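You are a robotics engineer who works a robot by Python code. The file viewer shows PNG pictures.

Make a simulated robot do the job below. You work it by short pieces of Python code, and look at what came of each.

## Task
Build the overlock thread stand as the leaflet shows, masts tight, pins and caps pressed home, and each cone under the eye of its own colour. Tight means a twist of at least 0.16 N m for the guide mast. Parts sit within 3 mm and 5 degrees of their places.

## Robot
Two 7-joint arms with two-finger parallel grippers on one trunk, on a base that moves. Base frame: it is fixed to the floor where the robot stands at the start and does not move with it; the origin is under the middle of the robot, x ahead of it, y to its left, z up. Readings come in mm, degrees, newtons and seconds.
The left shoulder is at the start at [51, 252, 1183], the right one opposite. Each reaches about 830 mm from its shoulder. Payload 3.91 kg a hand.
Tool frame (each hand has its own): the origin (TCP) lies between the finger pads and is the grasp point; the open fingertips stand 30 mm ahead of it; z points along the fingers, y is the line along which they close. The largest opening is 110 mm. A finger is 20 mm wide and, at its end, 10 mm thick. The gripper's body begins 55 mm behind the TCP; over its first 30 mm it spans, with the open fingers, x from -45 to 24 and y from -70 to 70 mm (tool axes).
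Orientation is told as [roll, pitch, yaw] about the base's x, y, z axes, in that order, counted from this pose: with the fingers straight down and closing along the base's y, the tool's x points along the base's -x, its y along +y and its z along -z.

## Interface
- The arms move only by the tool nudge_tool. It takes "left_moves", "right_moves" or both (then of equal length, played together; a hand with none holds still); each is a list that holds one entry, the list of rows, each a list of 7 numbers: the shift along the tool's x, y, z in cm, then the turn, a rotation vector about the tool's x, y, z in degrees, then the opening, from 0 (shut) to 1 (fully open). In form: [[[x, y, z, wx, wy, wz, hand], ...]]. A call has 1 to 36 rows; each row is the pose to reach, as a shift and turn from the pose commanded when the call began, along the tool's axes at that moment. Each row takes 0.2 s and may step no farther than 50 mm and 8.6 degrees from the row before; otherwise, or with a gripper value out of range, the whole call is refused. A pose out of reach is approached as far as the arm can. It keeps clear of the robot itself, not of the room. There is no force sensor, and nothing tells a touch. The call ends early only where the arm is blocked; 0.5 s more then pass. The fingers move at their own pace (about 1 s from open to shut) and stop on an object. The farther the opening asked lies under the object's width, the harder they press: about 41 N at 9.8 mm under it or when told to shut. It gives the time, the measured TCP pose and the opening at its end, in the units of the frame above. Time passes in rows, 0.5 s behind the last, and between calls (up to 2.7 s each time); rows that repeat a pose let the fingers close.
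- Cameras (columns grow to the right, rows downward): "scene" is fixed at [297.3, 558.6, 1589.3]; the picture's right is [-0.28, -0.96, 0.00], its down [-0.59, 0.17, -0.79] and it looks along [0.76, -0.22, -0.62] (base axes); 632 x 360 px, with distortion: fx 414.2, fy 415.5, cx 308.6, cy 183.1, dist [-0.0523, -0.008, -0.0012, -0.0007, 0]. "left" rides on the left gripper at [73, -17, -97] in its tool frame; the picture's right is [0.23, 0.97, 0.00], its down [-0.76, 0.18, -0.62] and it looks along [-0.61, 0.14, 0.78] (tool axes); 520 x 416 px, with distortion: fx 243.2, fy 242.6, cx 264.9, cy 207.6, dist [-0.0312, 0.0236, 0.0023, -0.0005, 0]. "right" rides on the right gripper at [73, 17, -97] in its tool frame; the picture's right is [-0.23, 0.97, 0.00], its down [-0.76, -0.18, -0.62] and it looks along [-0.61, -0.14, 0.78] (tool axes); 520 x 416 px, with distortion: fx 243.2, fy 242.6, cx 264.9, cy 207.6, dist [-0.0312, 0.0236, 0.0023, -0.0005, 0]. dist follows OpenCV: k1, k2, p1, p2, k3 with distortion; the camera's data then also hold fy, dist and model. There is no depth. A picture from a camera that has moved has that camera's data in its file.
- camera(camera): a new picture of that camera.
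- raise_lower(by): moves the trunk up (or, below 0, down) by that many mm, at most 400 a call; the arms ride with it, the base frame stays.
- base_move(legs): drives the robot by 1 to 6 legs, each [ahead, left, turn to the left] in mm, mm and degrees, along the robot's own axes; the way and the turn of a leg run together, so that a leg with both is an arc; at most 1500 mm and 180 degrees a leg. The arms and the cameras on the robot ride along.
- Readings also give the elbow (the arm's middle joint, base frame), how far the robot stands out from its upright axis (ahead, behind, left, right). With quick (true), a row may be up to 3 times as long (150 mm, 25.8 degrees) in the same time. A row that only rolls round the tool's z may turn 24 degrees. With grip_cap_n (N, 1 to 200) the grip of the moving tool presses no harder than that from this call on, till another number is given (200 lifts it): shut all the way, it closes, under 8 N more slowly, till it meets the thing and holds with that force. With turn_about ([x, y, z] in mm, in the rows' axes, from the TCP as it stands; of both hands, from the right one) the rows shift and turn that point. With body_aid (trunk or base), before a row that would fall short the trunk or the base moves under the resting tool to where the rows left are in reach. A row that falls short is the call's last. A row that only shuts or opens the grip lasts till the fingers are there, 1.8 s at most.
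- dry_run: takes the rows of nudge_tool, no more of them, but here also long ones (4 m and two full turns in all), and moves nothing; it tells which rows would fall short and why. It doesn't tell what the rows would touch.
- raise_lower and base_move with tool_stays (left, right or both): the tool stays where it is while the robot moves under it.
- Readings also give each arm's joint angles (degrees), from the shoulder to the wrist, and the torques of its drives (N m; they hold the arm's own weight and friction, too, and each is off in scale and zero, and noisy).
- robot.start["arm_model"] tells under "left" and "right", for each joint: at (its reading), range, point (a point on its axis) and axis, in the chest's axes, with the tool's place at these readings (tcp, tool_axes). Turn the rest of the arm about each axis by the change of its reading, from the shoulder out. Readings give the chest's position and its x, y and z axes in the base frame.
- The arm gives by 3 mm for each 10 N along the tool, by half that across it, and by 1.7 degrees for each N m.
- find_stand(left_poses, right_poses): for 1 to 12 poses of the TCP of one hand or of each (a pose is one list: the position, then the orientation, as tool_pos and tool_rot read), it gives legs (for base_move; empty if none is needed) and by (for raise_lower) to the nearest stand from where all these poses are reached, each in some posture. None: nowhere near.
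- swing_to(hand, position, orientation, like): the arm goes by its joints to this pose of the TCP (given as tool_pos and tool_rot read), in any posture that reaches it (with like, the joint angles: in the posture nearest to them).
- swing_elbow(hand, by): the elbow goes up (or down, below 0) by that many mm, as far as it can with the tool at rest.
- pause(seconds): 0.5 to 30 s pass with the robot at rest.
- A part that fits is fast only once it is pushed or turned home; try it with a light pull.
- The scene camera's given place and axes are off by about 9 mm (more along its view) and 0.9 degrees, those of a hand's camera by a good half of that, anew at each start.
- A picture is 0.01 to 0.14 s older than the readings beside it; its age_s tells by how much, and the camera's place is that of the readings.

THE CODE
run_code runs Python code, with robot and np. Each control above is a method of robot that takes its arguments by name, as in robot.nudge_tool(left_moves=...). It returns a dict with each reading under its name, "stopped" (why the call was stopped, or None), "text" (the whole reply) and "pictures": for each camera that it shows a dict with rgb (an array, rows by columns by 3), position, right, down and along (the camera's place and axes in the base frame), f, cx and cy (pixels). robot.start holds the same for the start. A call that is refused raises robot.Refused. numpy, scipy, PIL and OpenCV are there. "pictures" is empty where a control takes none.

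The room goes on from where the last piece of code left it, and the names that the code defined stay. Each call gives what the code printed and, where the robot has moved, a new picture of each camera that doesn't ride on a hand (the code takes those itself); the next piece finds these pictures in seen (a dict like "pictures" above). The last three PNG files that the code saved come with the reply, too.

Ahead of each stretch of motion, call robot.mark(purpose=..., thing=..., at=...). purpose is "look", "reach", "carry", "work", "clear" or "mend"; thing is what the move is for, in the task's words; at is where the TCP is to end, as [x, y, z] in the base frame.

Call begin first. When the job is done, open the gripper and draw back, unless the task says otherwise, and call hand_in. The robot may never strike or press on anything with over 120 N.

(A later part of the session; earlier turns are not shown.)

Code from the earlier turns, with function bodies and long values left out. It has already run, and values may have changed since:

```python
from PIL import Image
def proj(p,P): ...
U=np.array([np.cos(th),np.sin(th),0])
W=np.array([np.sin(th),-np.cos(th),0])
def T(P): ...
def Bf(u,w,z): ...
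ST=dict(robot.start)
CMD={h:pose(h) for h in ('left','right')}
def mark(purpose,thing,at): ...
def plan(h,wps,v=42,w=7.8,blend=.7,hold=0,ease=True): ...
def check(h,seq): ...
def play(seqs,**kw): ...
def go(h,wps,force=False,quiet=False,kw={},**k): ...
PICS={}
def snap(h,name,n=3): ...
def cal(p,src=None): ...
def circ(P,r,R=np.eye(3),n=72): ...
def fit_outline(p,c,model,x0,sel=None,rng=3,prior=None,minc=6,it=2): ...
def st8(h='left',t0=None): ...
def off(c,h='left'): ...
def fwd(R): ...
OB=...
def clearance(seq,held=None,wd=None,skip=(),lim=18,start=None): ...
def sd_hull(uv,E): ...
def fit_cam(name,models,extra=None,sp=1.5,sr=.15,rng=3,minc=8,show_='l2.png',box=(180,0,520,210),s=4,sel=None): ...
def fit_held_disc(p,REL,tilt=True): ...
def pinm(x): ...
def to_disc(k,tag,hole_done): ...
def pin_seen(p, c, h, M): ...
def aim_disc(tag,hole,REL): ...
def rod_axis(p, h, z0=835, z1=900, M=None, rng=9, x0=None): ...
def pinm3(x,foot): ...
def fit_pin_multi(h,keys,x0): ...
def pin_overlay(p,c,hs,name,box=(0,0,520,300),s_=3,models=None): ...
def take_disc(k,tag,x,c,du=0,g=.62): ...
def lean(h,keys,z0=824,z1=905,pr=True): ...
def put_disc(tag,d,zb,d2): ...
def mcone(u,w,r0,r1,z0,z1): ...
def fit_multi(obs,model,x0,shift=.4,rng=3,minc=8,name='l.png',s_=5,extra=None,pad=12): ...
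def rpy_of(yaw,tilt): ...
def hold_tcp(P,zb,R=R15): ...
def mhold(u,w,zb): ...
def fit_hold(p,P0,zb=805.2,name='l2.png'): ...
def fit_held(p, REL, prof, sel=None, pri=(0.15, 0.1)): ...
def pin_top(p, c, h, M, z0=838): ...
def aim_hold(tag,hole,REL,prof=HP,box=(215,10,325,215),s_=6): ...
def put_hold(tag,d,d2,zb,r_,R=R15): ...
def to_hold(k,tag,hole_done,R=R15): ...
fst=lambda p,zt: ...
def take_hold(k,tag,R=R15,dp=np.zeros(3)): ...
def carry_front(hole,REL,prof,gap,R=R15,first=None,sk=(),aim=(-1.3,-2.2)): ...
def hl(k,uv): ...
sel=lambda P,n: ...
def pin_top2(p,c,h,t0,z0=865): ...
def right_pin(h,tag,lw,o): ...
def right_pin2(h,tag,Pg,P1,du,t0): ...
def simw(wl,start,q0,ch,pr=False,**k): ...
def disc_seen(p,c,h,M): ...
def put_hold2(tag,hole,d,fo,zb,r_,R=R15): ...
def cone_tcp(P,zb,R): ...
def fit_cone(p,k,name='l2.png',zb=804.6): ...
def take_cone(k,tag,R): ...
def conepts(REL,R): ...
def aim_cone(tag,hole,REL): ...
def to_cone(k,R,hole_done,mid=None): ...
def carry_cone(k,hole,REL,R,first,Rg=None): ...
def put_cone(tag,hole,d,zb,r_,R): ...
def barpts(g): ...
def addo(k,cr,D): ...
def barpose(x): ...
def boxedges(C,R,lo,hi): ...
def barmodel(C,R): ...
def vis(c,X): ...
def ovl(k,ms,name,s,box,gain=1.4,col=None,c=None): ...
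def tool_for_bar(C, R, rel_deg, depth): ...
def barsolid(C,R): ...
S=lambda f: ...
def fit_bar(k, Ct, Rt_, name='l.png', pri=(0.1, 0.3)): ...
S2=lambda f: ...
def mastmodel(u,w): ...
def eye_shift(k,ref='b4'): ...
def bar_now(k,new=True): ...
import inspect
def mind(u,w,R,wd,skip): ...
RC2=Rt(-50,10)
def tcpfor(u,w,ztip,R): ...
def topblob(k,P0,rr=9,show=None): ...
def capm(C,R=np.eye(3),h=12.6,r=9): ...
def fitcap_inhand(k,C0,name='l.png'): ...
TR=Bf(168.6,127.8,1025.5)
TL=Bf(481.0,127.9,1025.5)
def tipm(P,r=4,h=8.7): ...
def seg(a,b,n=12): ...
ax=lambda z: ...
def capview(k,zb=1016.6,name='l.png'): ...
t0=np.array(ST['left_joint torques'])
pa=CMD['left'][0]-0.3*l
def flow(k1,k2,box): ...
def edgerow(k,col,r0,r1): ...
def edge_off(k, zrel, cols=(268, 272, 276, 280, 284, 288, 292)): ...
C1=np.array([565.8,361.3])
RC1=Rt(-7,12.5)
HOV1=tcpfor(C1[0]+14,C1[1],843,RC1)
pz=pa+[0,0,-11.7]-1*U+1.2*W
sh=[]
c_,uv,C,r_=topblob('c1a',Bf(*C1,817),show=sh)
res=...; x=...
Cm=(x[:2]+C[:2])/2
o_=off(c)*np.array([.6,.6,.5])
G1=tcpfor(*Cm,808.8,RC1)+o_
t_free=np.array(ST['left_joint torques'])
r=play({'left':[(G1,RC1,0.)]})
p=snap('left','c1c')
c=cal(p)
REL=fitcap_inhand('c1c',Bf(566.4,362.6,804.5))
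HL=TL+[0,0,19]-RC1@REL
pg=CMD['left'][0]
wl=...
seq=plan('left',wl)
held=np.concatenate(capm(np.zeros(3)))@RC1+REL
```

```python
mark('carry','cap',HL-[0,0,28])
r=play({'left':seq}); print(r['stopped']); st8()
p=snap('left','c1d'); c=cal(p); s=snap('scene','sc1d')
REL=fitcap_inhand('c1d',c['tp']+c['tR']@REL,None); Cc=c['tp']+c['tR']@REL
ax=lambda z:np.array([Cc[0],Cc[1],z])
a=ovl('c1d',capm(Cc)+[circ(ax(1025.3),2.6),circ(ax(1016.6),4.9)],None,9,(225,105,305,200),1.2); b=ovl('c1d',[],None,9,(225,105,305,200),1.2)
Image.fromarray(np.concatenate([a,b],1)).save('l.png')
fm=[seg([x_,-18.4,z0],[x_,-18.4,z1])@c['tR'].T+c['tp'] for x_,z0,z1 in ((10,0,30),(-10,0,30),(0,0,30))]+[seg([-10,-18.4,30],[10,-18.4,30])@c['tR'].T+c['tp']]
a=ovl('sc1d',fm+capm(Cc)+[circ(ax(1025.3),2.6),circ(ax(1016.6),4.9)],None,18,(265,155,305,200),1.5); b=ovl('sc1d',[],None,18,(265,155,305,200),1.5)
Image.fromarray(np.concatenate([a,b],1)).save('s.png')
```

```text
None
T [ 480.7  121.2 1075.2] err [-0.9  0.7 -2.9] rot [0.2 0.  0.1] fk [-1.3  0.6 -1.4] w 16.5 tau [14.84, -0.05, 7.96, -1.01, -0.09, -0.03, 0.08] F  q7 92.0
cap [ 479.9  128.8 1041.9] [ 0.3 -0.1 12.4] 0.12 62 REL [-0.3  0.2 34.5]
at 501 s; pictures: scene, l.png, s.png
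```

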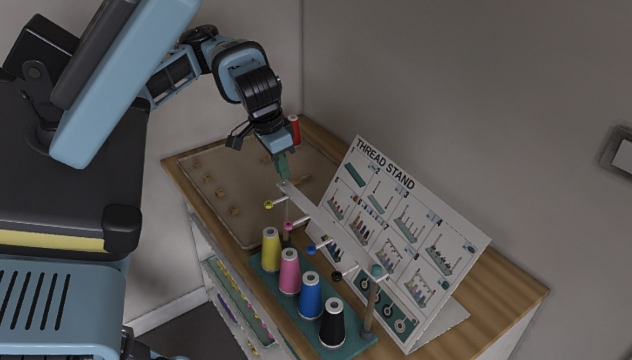

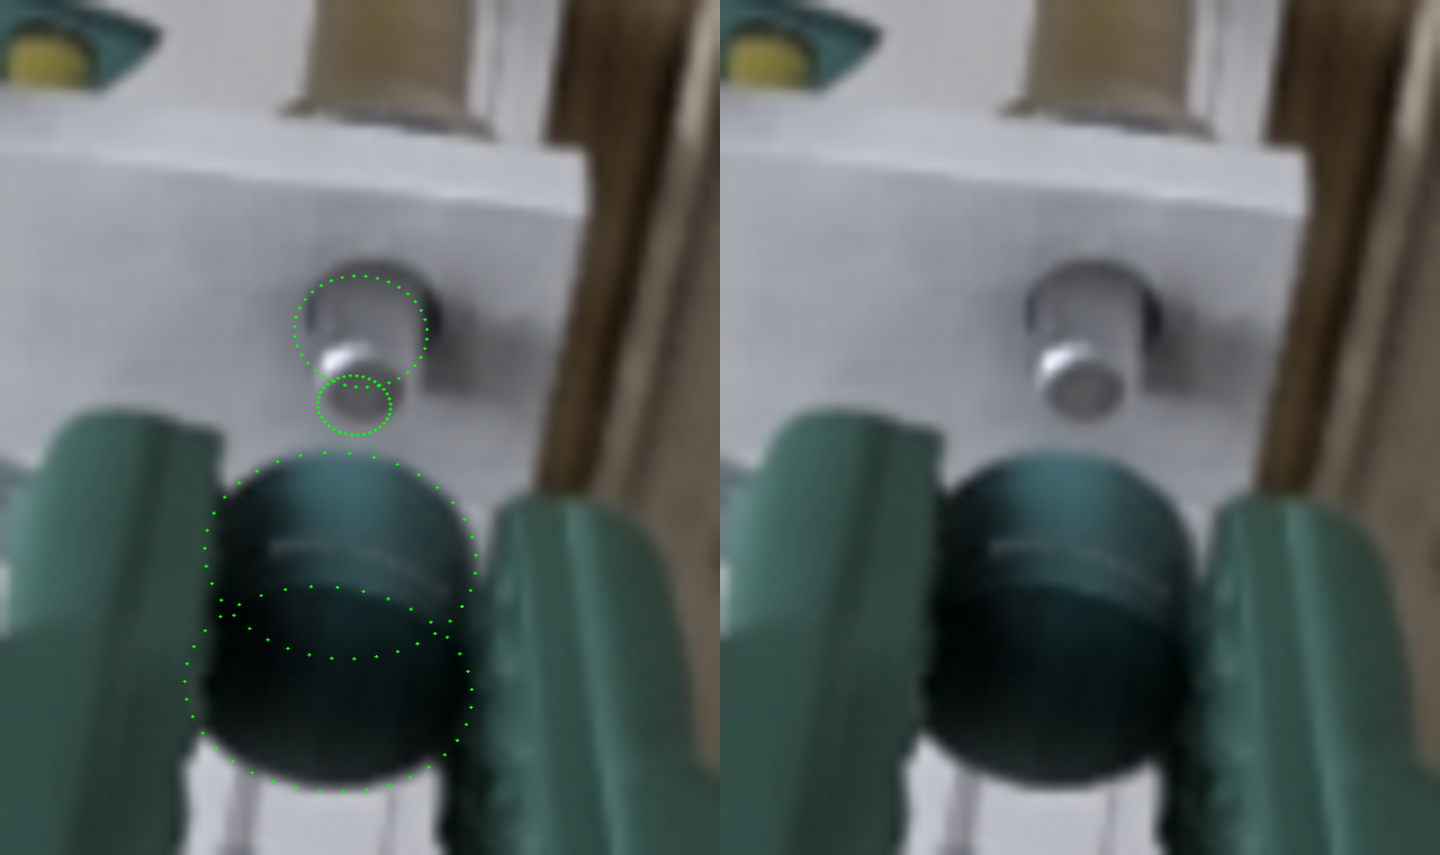

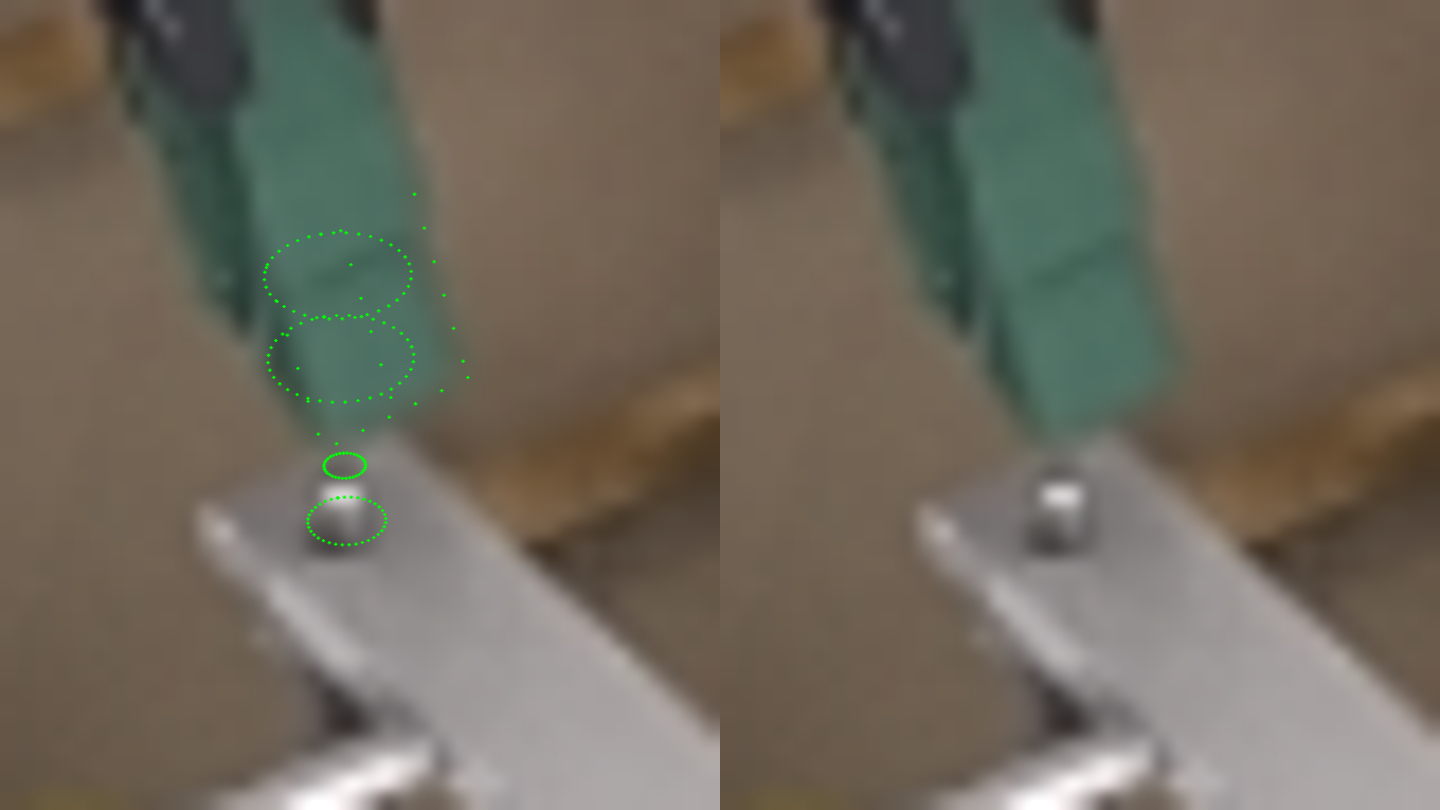

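```python
f=fwd(RC1); l=RC1[:,1]
pn=CMD['left'][0]-0.3*f+0.6*l+[0,0,-15.5]
r=go('left',[(pn,RC1,0,8)],quiet=True); print(r['stopped']); st8()
t0=np.array(ST['left_joint torques'])
c=capview('c1e'); s=snap('scene','sc1e'); Cc=c['tp']+c['tR']@REL
fm=[seg([x_,-18.4,z0],[x_,-18.4,z1])@c['tR'].T+c['tp'] for x_,z0,z1 in ((10,0,30),(-10,0,30),(0,0,30))]+[seg([-10,-18.4,30],[10,-18.4,30])@c['tR'].T+c['tp']]
a=ovl('sc1e',fm+capm(Cc),None,18,(265,155,305,200),1.5); b=ovl('sc1e',[],None,18,(265,155,305,200),1.5)
Image.fromarray(np.concatenate([a,b],1)).save('s.png')
```

```text
None
T [ 481.7  122.8 1061.7] err [-0.6  2.5 -0.9] rot [0.2 0.  0.1] fk [-1.5  1.5 -0.7] w 16.5 tau [14.95, 0.25, 7.47, -0.9, -0.15, -0.05, 0.07] F  q7 92.4
cap bottom [ 480.5  130.1 1028.1]
at 502 s; pictures: scene, l.png, s.png
```

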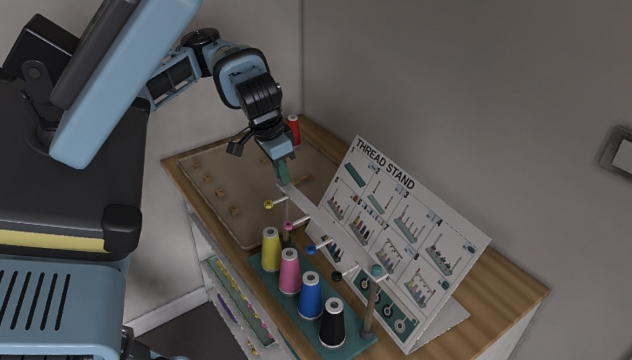

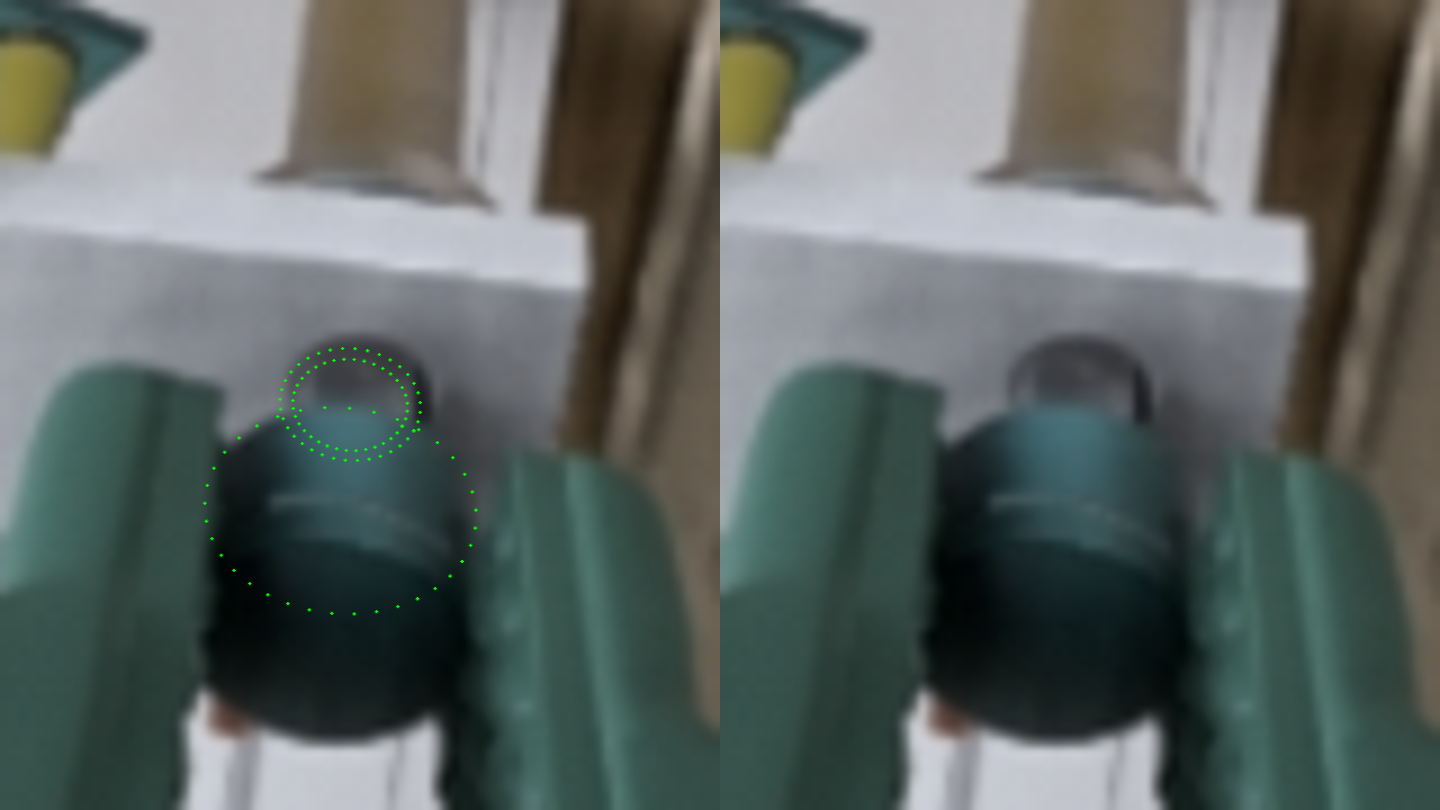

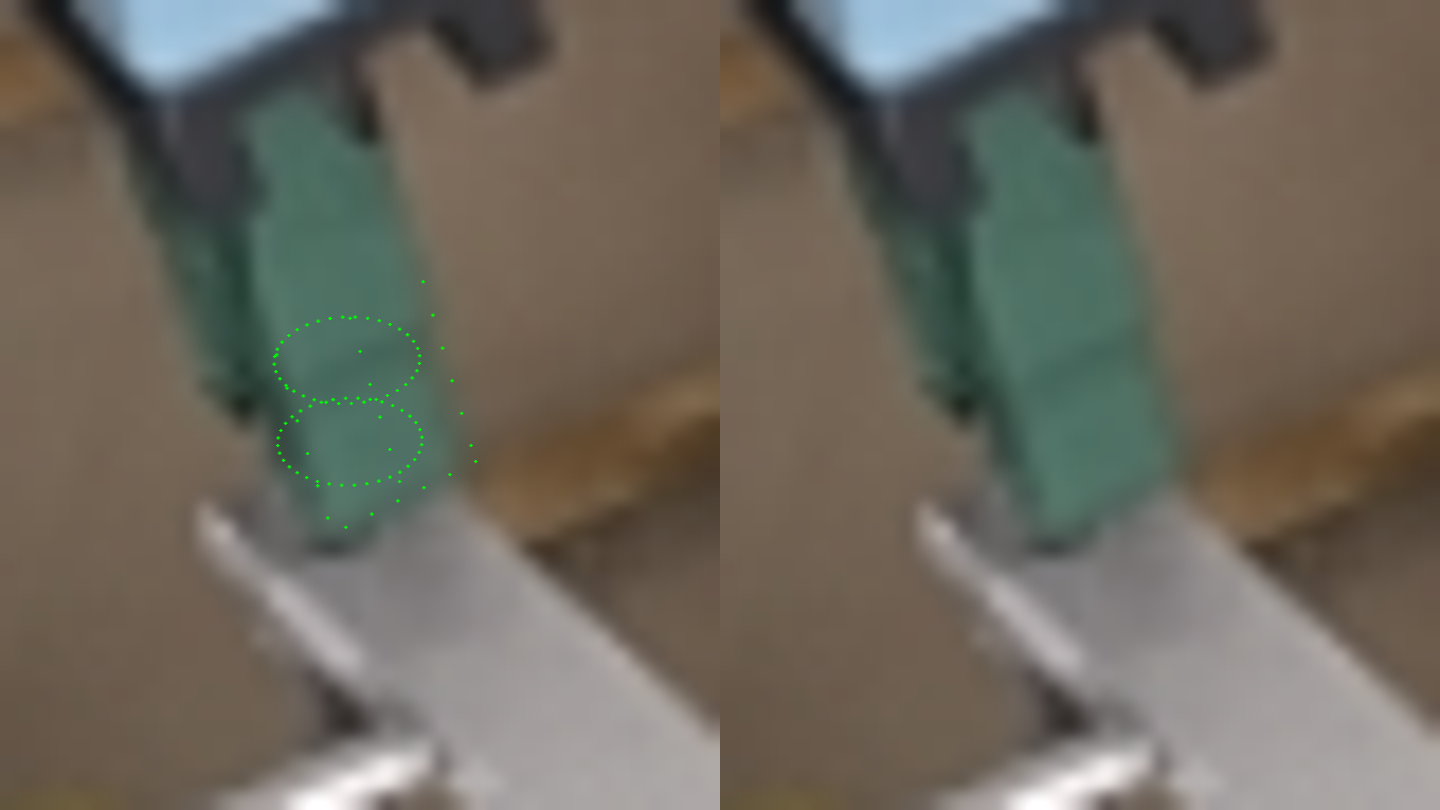

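```python
pa=CMD['left'][0]-1.1*f+0.45*l+[0,0,-1]
mark('work','cap',pa+[0,0,-11])
r=play({'left':[(pa+[0,0,-z],RC1,0) for z in (0,2,4.5,7)]}); print(r['stopped']); st8(t0=t0)
c=capview('c1g')
```

```text
None
T [ 482.1  120.7 1057.5] err [-0.8  1.5  2.9] rot [-0.1 -0.   0.2] fk [-1.   0.2  2. ] w 16.5 tau [11.04, 0.21, 4.49, -0.21, 0.27, -0.11, 0.05] F [  0.4  -0.  -10.2] q7 92.8
cap bottom [ 481.   128.7 1024.1]
at 503 s; pictures: scene, l.png
```

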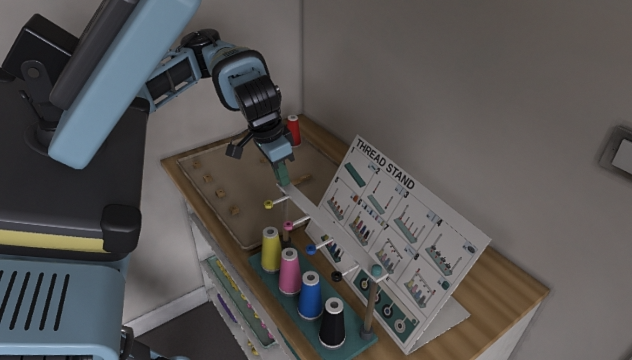

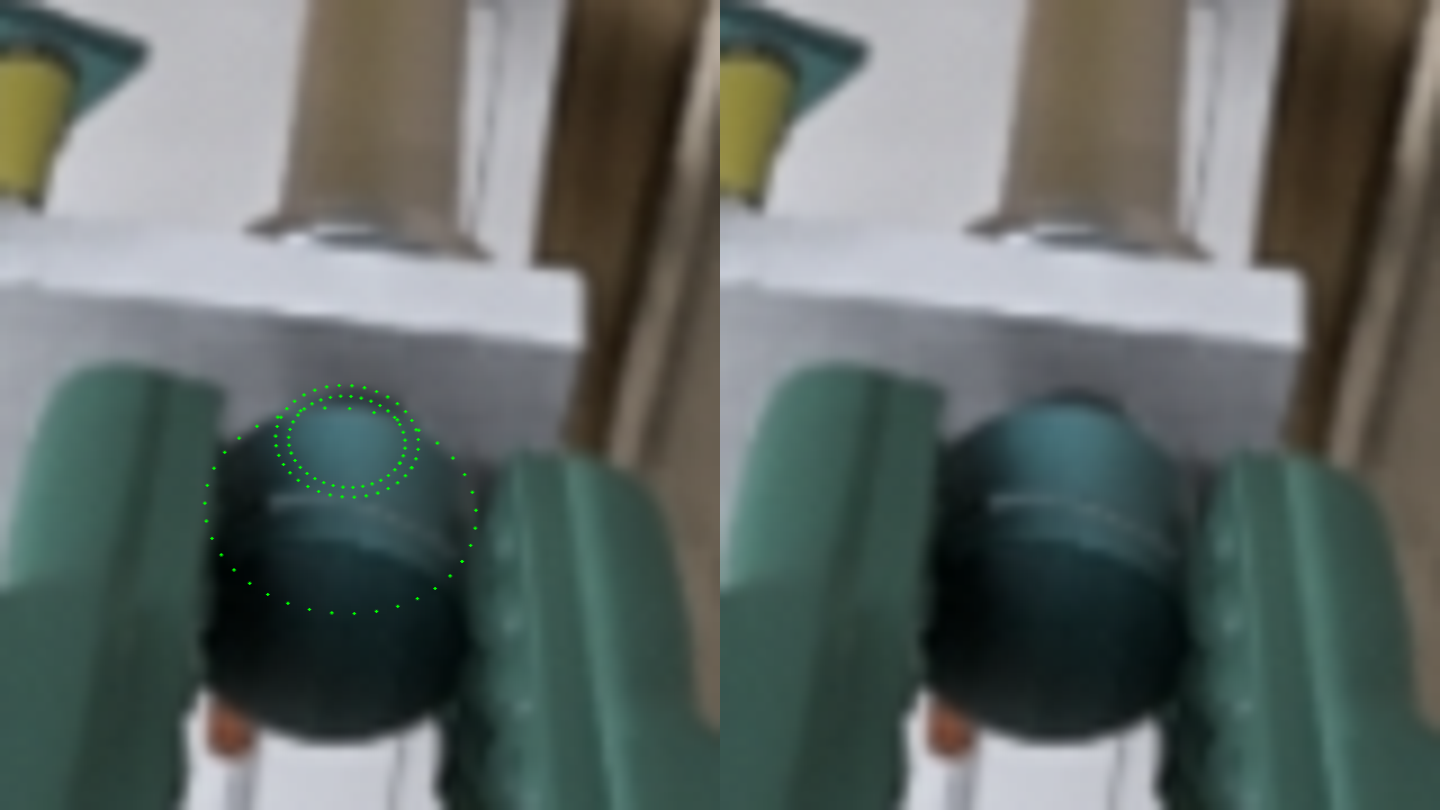

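```python
s=snap('scene','sc1g')
a=ovl('c1d',[],None,20,(250,128,282,160),1.6); b=ovl('c2d',[],None,20,(250,125,282,157),1.2); 
Image.fromarray(np.concatenate([a,b],1)).save('l.png')
# other close views of the mast tips
ks=[]
for k,p in PICS.items():
    if p.get('h')=='left' and k[0] in 'bkopq':
        c_=cal(p)
        for nm,P in (('L',TL),('R',TR)):
            d=np.linalg.norm(P-c_['position'])
            if (P-c_['position'])@c_['along']<40: continue
            uv=proj(c_,P[None])[0]
            if 10<uv[0]<510 and 10<uv[1]<240 and d<230: ks.append((round(d),k,nm,uv.round().tolist(),round(float(np.degrees(np.arcsin((c_['position'][2]-P[2])/d))))))
for x in sorted(ks)[:25]: print(x)
a=ovl('sc1g',[],None,18,(265,155,305,200),1.5); b=ovl('sc1d',[],None,18,(265,155,305,200),1.5)
Image.fromarray(np.concatenate([a,b],1)).save('s.png')
```

```text
at 503 s; pictures: l.png, s.png
```

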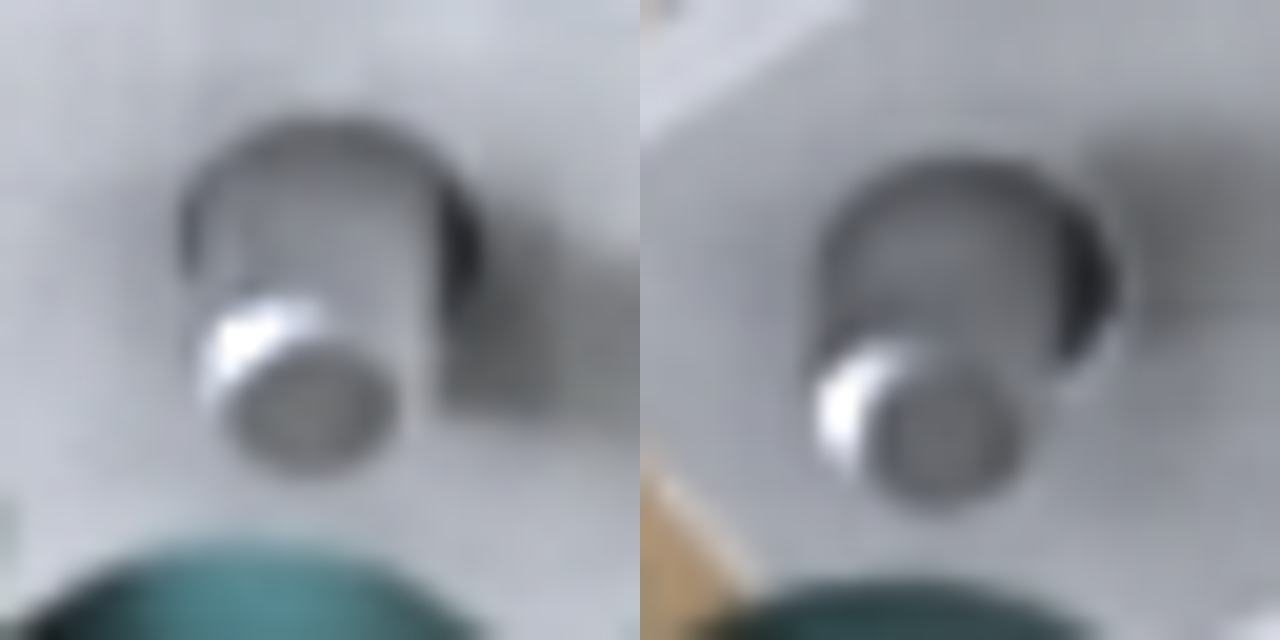

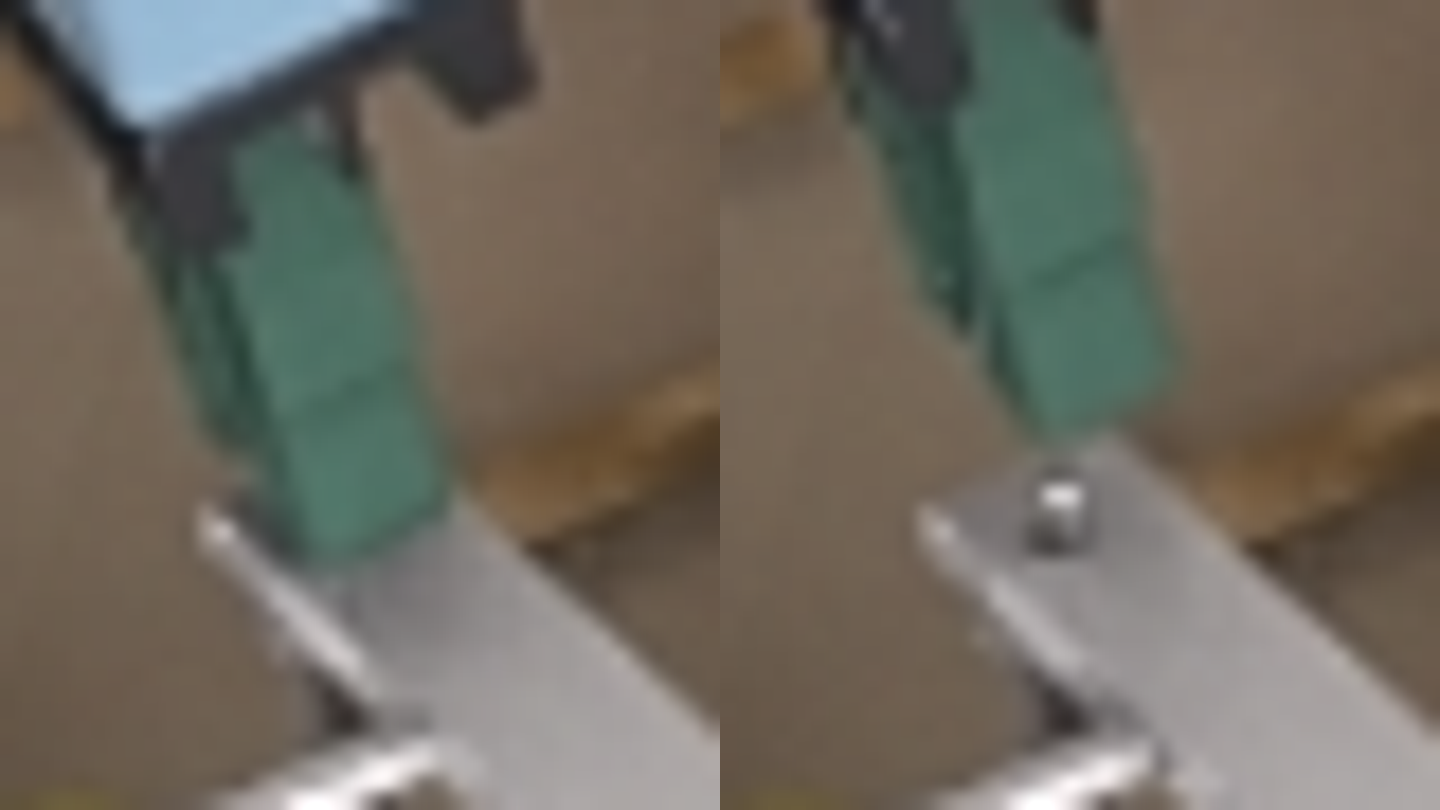

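```python
mark('mend','cap',pa+[0,0,-11])
pb=pa+1.7*f+0.4*l
r=play({'left':[(pa+[0,0,-3.3],RC1,0),(pb+[0,0,-3.3],RC1,0),(pb+[0,0,-5],RC1,0),(pb+[0,0,-7.5],RC1,0)]}); print(r['stopped']); st8(t0=t0)
c=capview('c1h')
```

```text
None
T [ 481.   122.1 1053.3] err [-2.   1.1 -0.8] rot [0.2 0.  0.1] fk [-1.4  1.8 -1.3] w 16.5 tau [14.89, -0.01, 7.61, -0.59, -0.14, -0.03, 0.11] F [-0.2 -0.2  0.1] q7 92.7
cap bottom [ 480.1  130.3 1019.7]
at 504 s; pictures: scene, l.png
```

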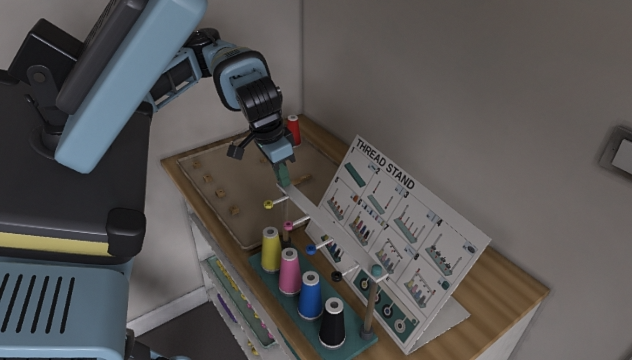

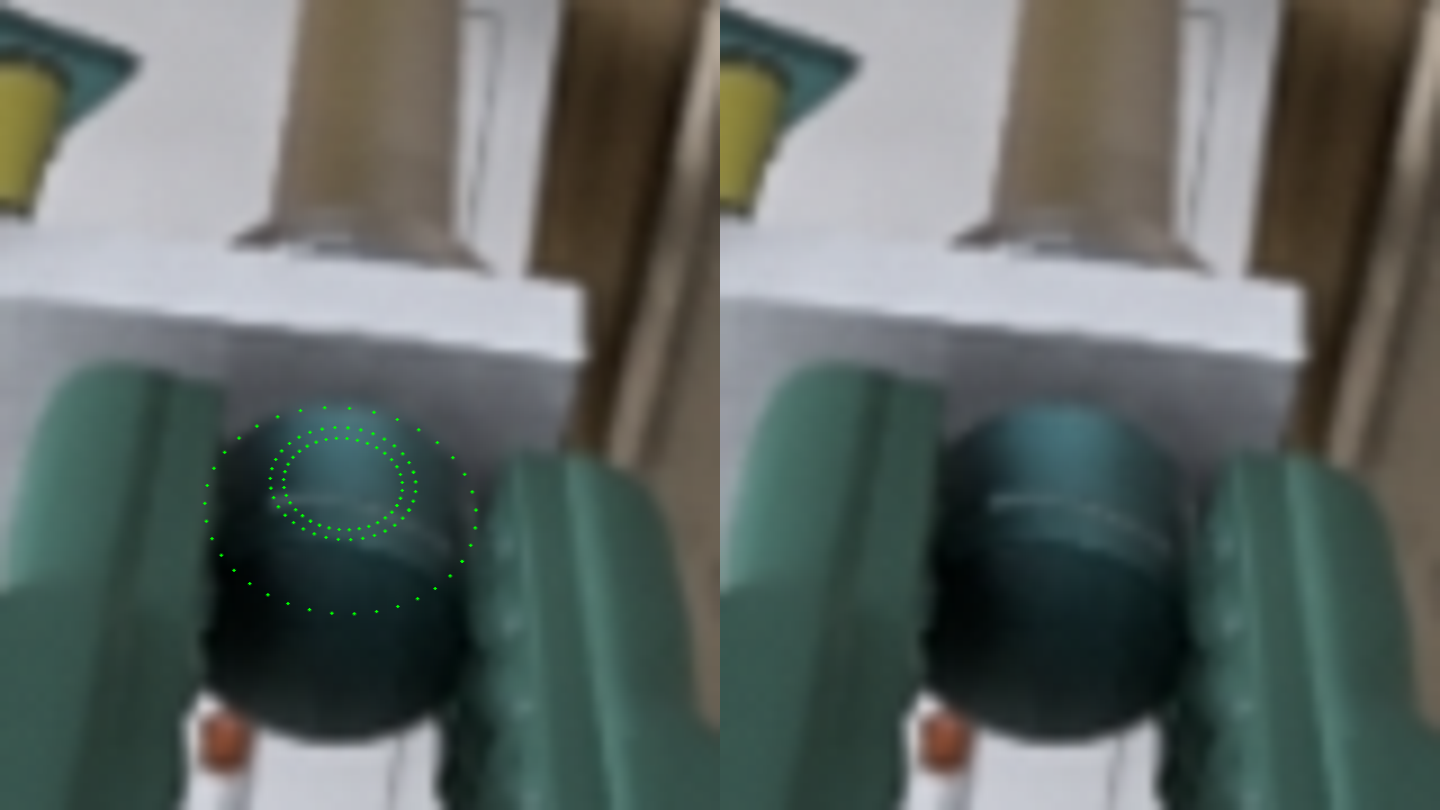

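```python
mark('work','cap',pb+[0,0,-12])
r=play({'left':[(pb+[0,0,-z],RC1,0) for z in (10.5,13.5,16.5,19.5,21.3,21.5)]}); print(r['stopped']); st8(t0=t0)
c=capview('c1i')
for k in ['c1g','c1h','c1i']: print(k,[edgerow(k,cl,135,158) for cl in (240,280)], T(PICS[k]['tcp'][0]).round(1),T(PICS[k]['cmd'][0]).round(1))
```

```text
None
T [ 480.6  122.8 1049.1] err [-2.4  1.8  9. ] rot [-0.5  0.2  0.2] fk [-0.8  0.4  8.7] w 16.5 tau [7.2, -0.55, 0.91, 0.28, 0.66, -0.1, 0.1] F [  0.1   0.4 -21.2] q7 92.9
cap bottom [ 480.   130.6 1015.4]
c1g [np.float64(142.47), np.float64(147.11)] [ 482.1  120.7 1057.5] [ 482.8  119.3 1054.6]
c1h [np.float64(144.1), np.float64(148.66)] [ 481.   122.1 1053.3] [ 483.   121.  1054.1]
c1i [np.float64(148.92), np.float64(153.38)] [ 480.6  122.8 1049.1] [ 483.   121.  1040.1]
at 506 s; pictures: scene, l.png
```

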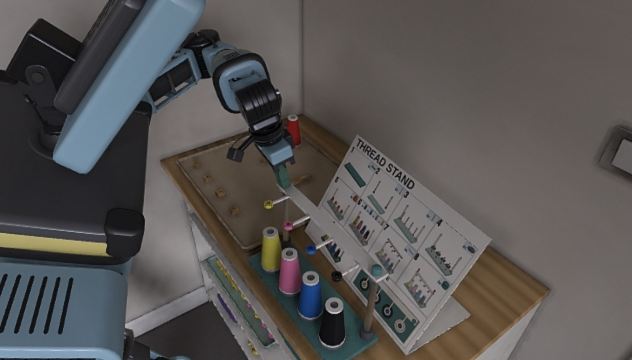

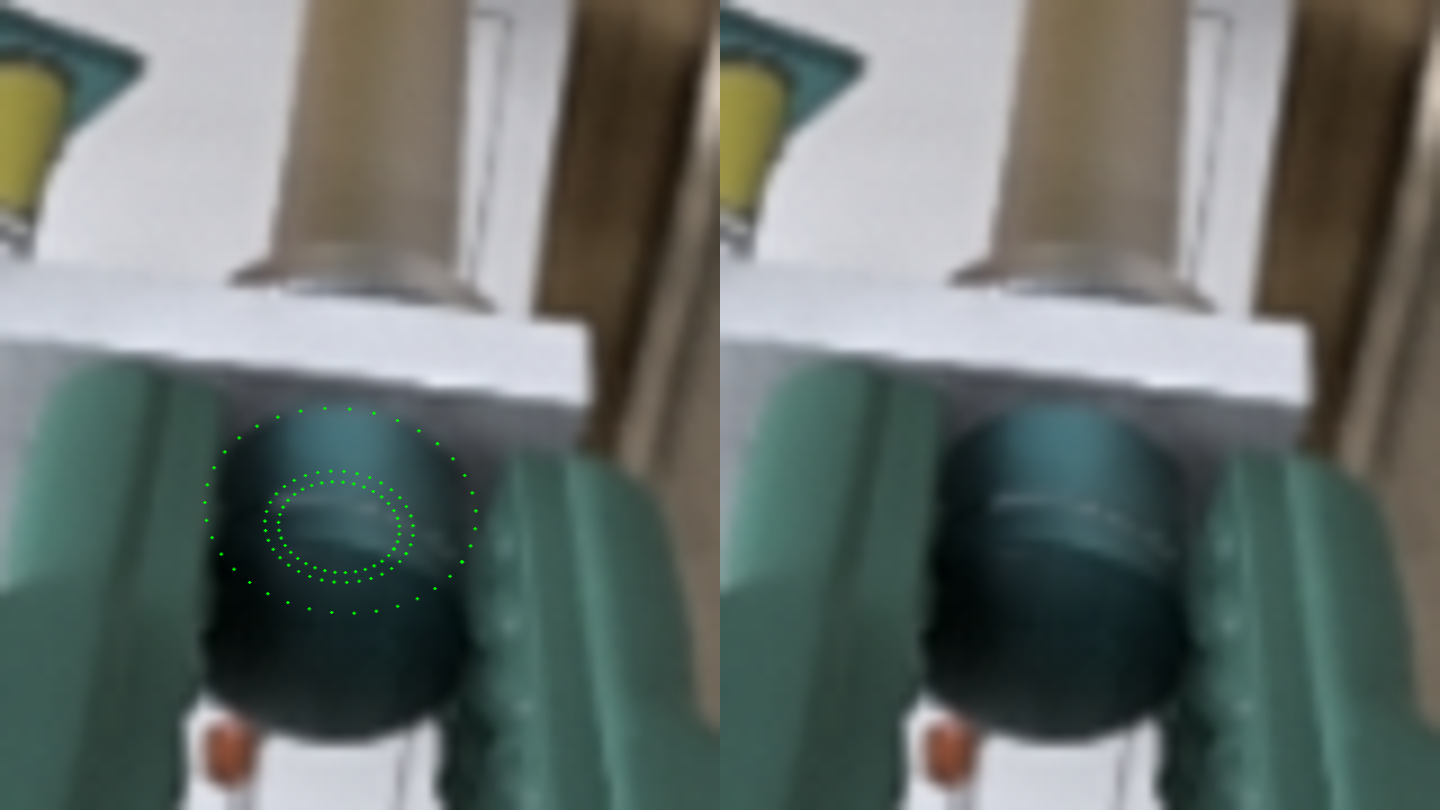

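```python
r=play({'left':[(pb+[0,0,-z],RC1,0) for z in (16,11.5,8.5)]}); print(r['stopped']); st8(t0=t0)
c=capview('c1j')
for k in ['c1i','c1j']: print(k,[edgerow(k,cl,135,158) for cl in (240,280)], T(PICS[k]['tcp'][0]).round(1),T(PICS[k]['cmd'][0]).round(1))
```

```text
None
T [ 480.8  123.  1049.4] err [-2.3  2.1 -3.7] rot [0.3 0.3 0.1] fk [-1.1  1.6 -3.2] w 16.5 tau [17.78, 1.26, 9.65, -2.34, -0.56, -0.72, 0.1] F [3.3 1.2 8.1] q7 92.6
cap bottom [ 480.1  130.3 1015.6]
c1i [np.float64(148.92), np.float64(153.38)] [ 480.6  122.8 1049.1] [ 483.   121.  1040.1]
c1j [np.float64(148.89), np.float64(153.1)] [ 480.8  123.  1049.4] [ 483.   121.  1053.1]
at 507 s; pictures: scene, l.png
```

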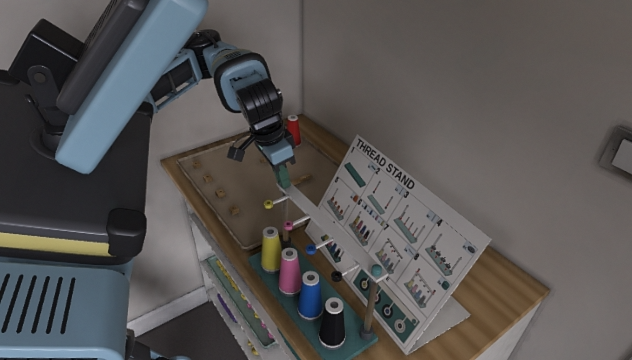

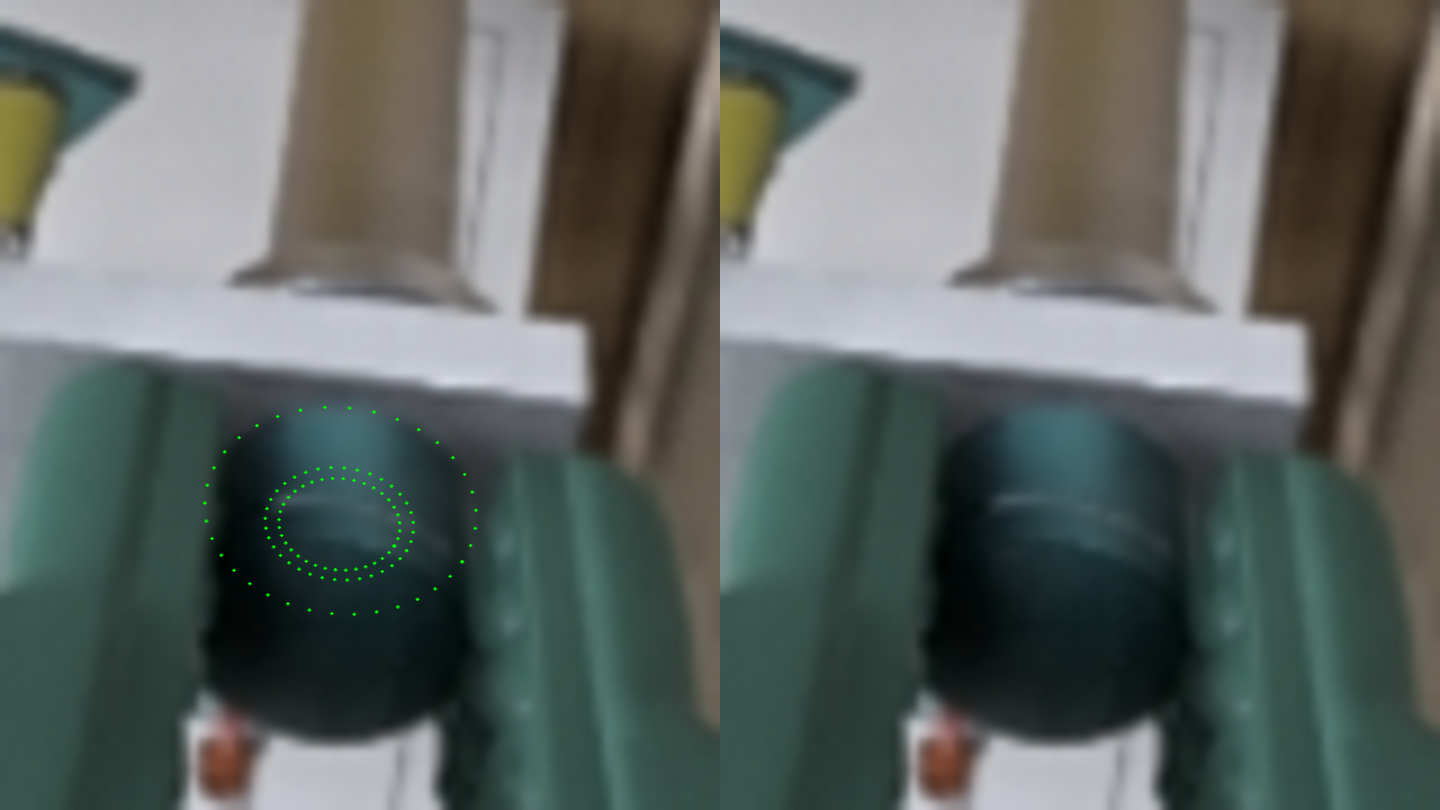

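```python
for k in ['p1','p2','p3','p4','p5','p6','p7','p8','p9','p10','p11','p12','q2x','q2a','q2b','q2c','q2d','q2e','q30','q3a','q3b','q3c','q3d','q3e','q40','q4a','q4b','q4c','q4d','q4e','d3g','d3g2','d3h','o2h','o3g','o3h','o3i','r2a','r2b','r3a','r3b','o4z']:
    p_=PICS[k]
    if p_['h']=='left': print(k,T(p_['tcp'][0]).round(1),'cmd',T(p_['cmd'][0]).round(1),'w',p_['width'])
fs=[n for n,v in globals().items() if inspect.isfunction(v) and any(s in n.lower() for s in ('pin','press','seat','pull','straight','pinch'))]
print(fs)
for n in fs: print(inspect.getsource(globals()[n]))
```

```text
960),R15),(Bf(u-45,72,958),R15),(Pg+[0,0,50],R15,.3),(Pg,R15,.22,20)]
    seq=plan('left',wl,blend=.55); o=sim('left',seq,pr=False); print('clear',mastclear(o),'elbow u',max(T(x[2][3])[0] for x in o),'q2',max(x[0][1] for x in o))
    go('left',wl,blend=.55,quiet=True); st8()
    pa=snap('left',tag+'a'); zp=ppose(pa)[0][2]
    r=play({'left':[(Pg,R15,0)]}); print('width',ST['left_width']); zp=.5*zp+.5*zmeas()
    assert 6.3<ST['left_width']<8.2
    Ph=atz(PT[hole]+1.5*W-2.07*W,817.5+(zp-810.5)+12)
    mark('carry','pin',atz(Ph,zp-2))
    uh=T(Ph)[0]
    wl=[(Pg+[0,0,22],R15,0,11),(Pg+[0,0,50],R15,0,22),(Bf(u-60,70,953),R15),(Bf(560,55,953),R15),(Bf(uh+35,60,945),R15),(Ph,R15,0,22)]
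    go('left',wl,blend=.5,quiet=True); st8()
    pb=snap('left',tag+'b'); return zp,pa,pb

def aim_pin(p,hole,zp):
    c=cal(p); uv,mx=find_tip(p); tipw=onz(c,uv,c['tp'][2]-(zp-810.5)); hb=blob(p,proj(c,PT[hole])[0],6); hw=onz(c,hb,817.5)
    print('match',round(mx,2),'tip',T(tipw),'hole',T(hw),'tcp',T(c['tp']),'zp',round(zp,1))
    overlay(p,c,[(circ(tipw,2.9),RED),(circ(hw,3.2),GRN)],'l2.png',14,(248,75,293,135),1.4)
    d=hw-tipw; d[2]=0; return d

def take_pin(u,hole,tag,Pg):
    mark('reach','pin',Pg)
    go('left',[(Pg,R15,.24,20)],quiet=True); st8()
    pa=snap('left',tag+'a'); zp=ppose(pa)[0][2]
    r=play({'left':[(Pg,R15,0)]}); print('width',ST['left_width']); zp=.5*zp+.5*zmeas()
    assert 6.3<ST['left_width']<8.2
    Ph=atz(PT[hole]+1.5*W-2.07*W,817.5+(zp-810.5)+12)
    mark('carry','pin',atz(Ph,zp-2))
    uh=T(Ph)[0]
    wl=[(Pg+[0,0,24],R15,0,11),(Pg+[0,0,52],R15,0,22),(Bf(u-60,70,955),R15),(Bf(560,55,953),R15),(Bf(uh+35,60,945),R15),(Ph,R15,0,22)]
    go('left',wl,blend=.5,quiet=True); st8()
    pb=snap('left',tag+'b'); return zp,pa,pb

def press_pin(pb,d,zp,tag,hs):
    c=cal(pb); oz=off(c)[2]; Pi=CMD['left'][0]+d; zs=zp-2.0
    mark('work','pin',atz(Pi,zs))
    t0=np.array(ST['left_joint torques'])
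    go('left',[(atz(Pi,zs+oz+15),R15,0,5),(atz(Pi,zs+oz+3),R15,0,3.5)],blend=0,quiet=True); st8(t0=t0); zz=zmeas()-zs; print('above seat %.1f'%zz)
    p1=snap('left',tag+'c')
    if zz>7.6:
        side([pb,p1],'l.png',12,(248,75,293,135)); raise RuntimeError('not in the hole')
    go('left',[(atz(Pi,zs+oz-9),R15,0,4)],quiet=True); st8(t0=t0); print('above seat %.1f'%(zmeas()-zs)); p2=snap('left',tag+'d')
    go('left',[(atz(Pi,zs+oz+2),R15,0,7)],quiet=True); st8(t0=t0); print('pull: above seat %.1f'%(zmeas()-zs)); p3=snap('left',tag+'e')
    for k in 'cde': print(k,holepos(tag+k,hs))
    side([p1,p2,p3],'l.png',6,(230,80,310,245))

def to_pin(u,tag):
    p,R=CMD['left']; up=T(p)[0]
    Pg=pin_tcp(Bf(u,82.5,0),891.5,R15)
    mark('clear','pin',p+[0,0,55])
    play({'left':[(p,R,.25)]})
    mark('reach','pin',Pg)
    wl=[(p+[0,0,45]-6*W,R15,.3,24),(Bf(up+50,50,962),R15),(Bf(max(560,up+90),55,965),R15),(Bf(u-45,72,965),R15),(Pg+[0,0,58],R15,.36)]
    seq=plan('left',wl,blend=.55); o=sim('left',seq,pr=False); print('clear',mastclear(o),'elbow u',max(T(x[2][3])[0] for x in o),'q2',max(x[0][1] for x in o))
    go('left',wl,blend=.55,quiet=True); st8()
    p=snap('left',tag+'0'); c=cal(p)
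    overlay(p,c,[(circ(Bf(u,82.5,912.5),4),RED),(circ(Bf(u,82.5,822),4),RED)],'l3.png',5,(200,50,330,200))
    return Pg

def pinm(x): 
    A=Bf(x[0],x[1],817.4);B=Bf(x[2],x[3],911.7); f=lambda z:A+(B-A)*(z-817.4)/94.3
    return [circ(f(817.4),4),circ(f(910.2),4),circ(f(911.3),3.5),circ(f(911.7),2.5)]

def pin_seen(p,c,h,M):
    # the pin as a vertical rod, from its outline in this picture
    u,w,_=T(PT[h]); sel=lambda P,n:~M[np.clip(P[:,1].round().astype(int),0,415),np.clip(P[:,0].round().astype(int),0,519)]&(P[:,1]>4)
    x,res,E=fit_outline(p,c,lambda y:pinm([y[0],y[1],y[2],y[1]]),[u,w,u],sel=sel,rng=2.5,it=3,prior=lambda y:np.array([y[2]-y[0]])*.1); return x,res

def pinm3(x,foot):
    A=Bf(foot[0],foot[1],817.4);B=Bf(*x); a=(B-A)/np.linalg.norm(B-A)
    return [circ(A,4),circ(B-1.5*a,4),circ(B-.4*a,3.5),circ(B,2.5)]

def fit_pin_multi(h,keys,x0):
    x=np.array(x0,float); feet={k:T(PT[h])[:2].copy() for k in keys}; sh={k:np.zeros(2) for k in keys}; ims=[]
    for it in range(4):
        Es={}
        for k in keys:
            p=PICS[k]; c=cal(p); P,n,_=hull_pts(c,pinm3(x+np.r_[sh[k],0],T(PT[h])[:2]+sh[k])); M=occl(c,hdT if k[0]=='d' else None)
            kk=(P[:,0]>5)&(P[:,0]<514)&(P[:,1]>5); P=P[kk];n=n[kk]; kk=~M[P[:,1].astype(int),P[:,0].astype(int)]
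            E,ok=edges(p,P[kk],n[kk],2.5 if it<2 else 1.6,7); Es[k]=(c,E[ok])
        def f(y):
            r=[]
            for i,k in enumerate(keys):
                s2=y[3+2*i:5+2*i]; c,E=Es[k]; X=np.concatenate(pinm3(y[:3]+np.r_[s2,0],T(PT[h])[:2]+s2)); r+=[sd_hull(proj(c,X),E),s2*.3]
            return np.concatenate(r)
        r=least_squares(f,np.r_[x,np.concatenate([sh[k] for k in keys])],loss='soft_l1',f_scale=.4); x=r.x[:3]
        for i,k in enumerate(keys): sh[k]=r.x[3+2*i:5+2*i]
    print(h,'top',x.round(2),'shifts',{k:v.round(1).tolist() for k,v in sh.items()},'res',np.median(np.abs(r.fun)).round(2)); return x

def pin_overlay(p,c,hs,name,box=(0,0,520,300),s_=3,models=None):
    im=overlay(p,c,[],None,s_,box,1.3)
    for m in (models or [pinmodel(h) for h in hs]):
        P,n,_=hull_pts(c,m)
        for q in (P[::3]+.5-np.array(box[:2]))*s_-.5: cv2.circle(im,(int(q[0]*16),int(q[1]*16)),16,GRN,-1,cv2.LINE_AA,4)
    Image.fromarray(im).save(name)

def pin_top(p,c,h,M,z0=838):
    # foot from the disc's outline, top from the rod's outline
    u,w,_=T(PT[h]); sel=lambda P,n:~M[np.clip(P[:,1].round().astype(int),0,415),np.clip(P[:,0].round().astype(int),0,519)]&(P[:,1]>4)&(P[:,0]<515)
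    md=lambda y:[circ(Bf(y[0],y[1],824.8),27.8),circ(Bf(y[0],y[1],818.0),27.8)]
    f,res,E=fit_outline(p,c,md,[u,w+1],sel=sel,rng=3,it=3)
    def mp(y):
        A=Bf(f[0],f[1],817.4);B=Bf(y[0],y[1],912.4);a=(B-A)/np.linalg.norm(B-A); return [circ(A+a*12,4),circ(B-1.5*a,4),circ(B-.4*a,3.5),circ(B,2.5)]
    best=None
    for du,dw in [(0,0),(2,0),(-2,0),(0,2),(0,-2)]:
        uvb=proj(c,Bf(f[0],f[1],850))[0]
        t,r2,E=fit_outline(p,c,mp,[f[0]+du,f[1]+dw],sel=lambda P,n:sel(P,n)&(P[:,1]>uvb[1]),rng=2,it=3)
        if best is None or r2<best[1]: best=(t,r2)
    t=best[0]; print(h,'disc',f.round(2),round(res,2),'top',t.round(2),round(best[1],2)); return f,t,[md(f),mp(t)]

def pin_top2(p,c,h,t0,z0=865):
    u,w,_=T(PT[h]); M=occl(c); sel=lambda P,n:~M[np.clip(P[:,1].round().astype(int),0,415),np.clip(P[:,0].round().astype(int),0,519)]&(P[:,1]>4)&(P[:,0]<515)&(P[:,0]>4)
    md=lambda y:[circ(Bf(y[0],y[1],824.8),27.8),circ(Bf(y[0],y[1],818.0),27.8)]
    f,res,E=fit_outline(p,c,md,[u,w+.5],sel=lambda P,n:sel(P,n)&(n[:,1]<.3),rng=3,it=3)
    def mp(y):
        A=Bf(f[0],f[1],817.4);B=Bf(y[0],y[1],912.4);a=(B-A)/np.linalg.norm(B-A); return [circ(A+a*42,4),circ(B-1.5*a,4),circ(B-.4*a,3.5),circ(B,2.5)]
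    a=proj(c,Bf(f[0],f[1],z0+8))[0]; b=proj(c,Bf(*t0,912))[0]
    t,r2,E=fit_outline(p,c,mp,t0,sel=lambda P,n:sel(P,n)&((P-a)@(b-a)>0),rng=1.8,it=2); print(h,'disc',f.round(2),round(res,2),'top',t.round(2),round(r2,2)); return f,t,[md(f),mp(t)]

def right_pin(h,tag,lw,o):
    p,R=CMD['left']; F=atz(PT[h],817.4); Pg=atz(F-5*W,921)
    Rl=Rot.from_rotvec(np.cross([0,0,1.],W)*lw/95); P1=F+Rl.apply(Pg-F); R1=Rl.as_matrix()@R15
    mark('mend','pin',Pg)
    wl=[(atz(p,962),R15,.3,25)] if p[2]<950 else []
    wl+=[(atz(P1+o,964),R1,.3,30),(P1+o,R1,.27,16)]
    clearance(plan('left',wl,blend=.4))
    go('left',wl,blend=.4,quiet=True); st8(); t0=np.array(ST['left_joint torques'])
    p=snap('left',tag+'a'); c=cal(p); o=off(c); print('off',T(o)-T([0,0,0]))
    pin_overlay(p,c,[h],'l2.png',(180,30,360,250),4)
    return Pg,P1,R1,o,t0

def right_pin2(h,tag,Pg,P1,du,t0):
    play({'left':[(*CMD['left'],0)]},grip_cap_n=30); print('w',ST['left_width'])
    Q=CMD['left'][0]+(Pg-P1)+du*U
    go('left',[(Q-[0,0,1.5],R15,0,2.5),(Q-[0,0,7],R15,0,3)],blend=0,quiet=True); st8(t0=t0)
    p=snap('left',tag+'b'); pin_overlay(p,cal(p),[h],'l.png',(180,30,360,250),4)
at 507 s; pictures: none, as the robot has not moved
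```

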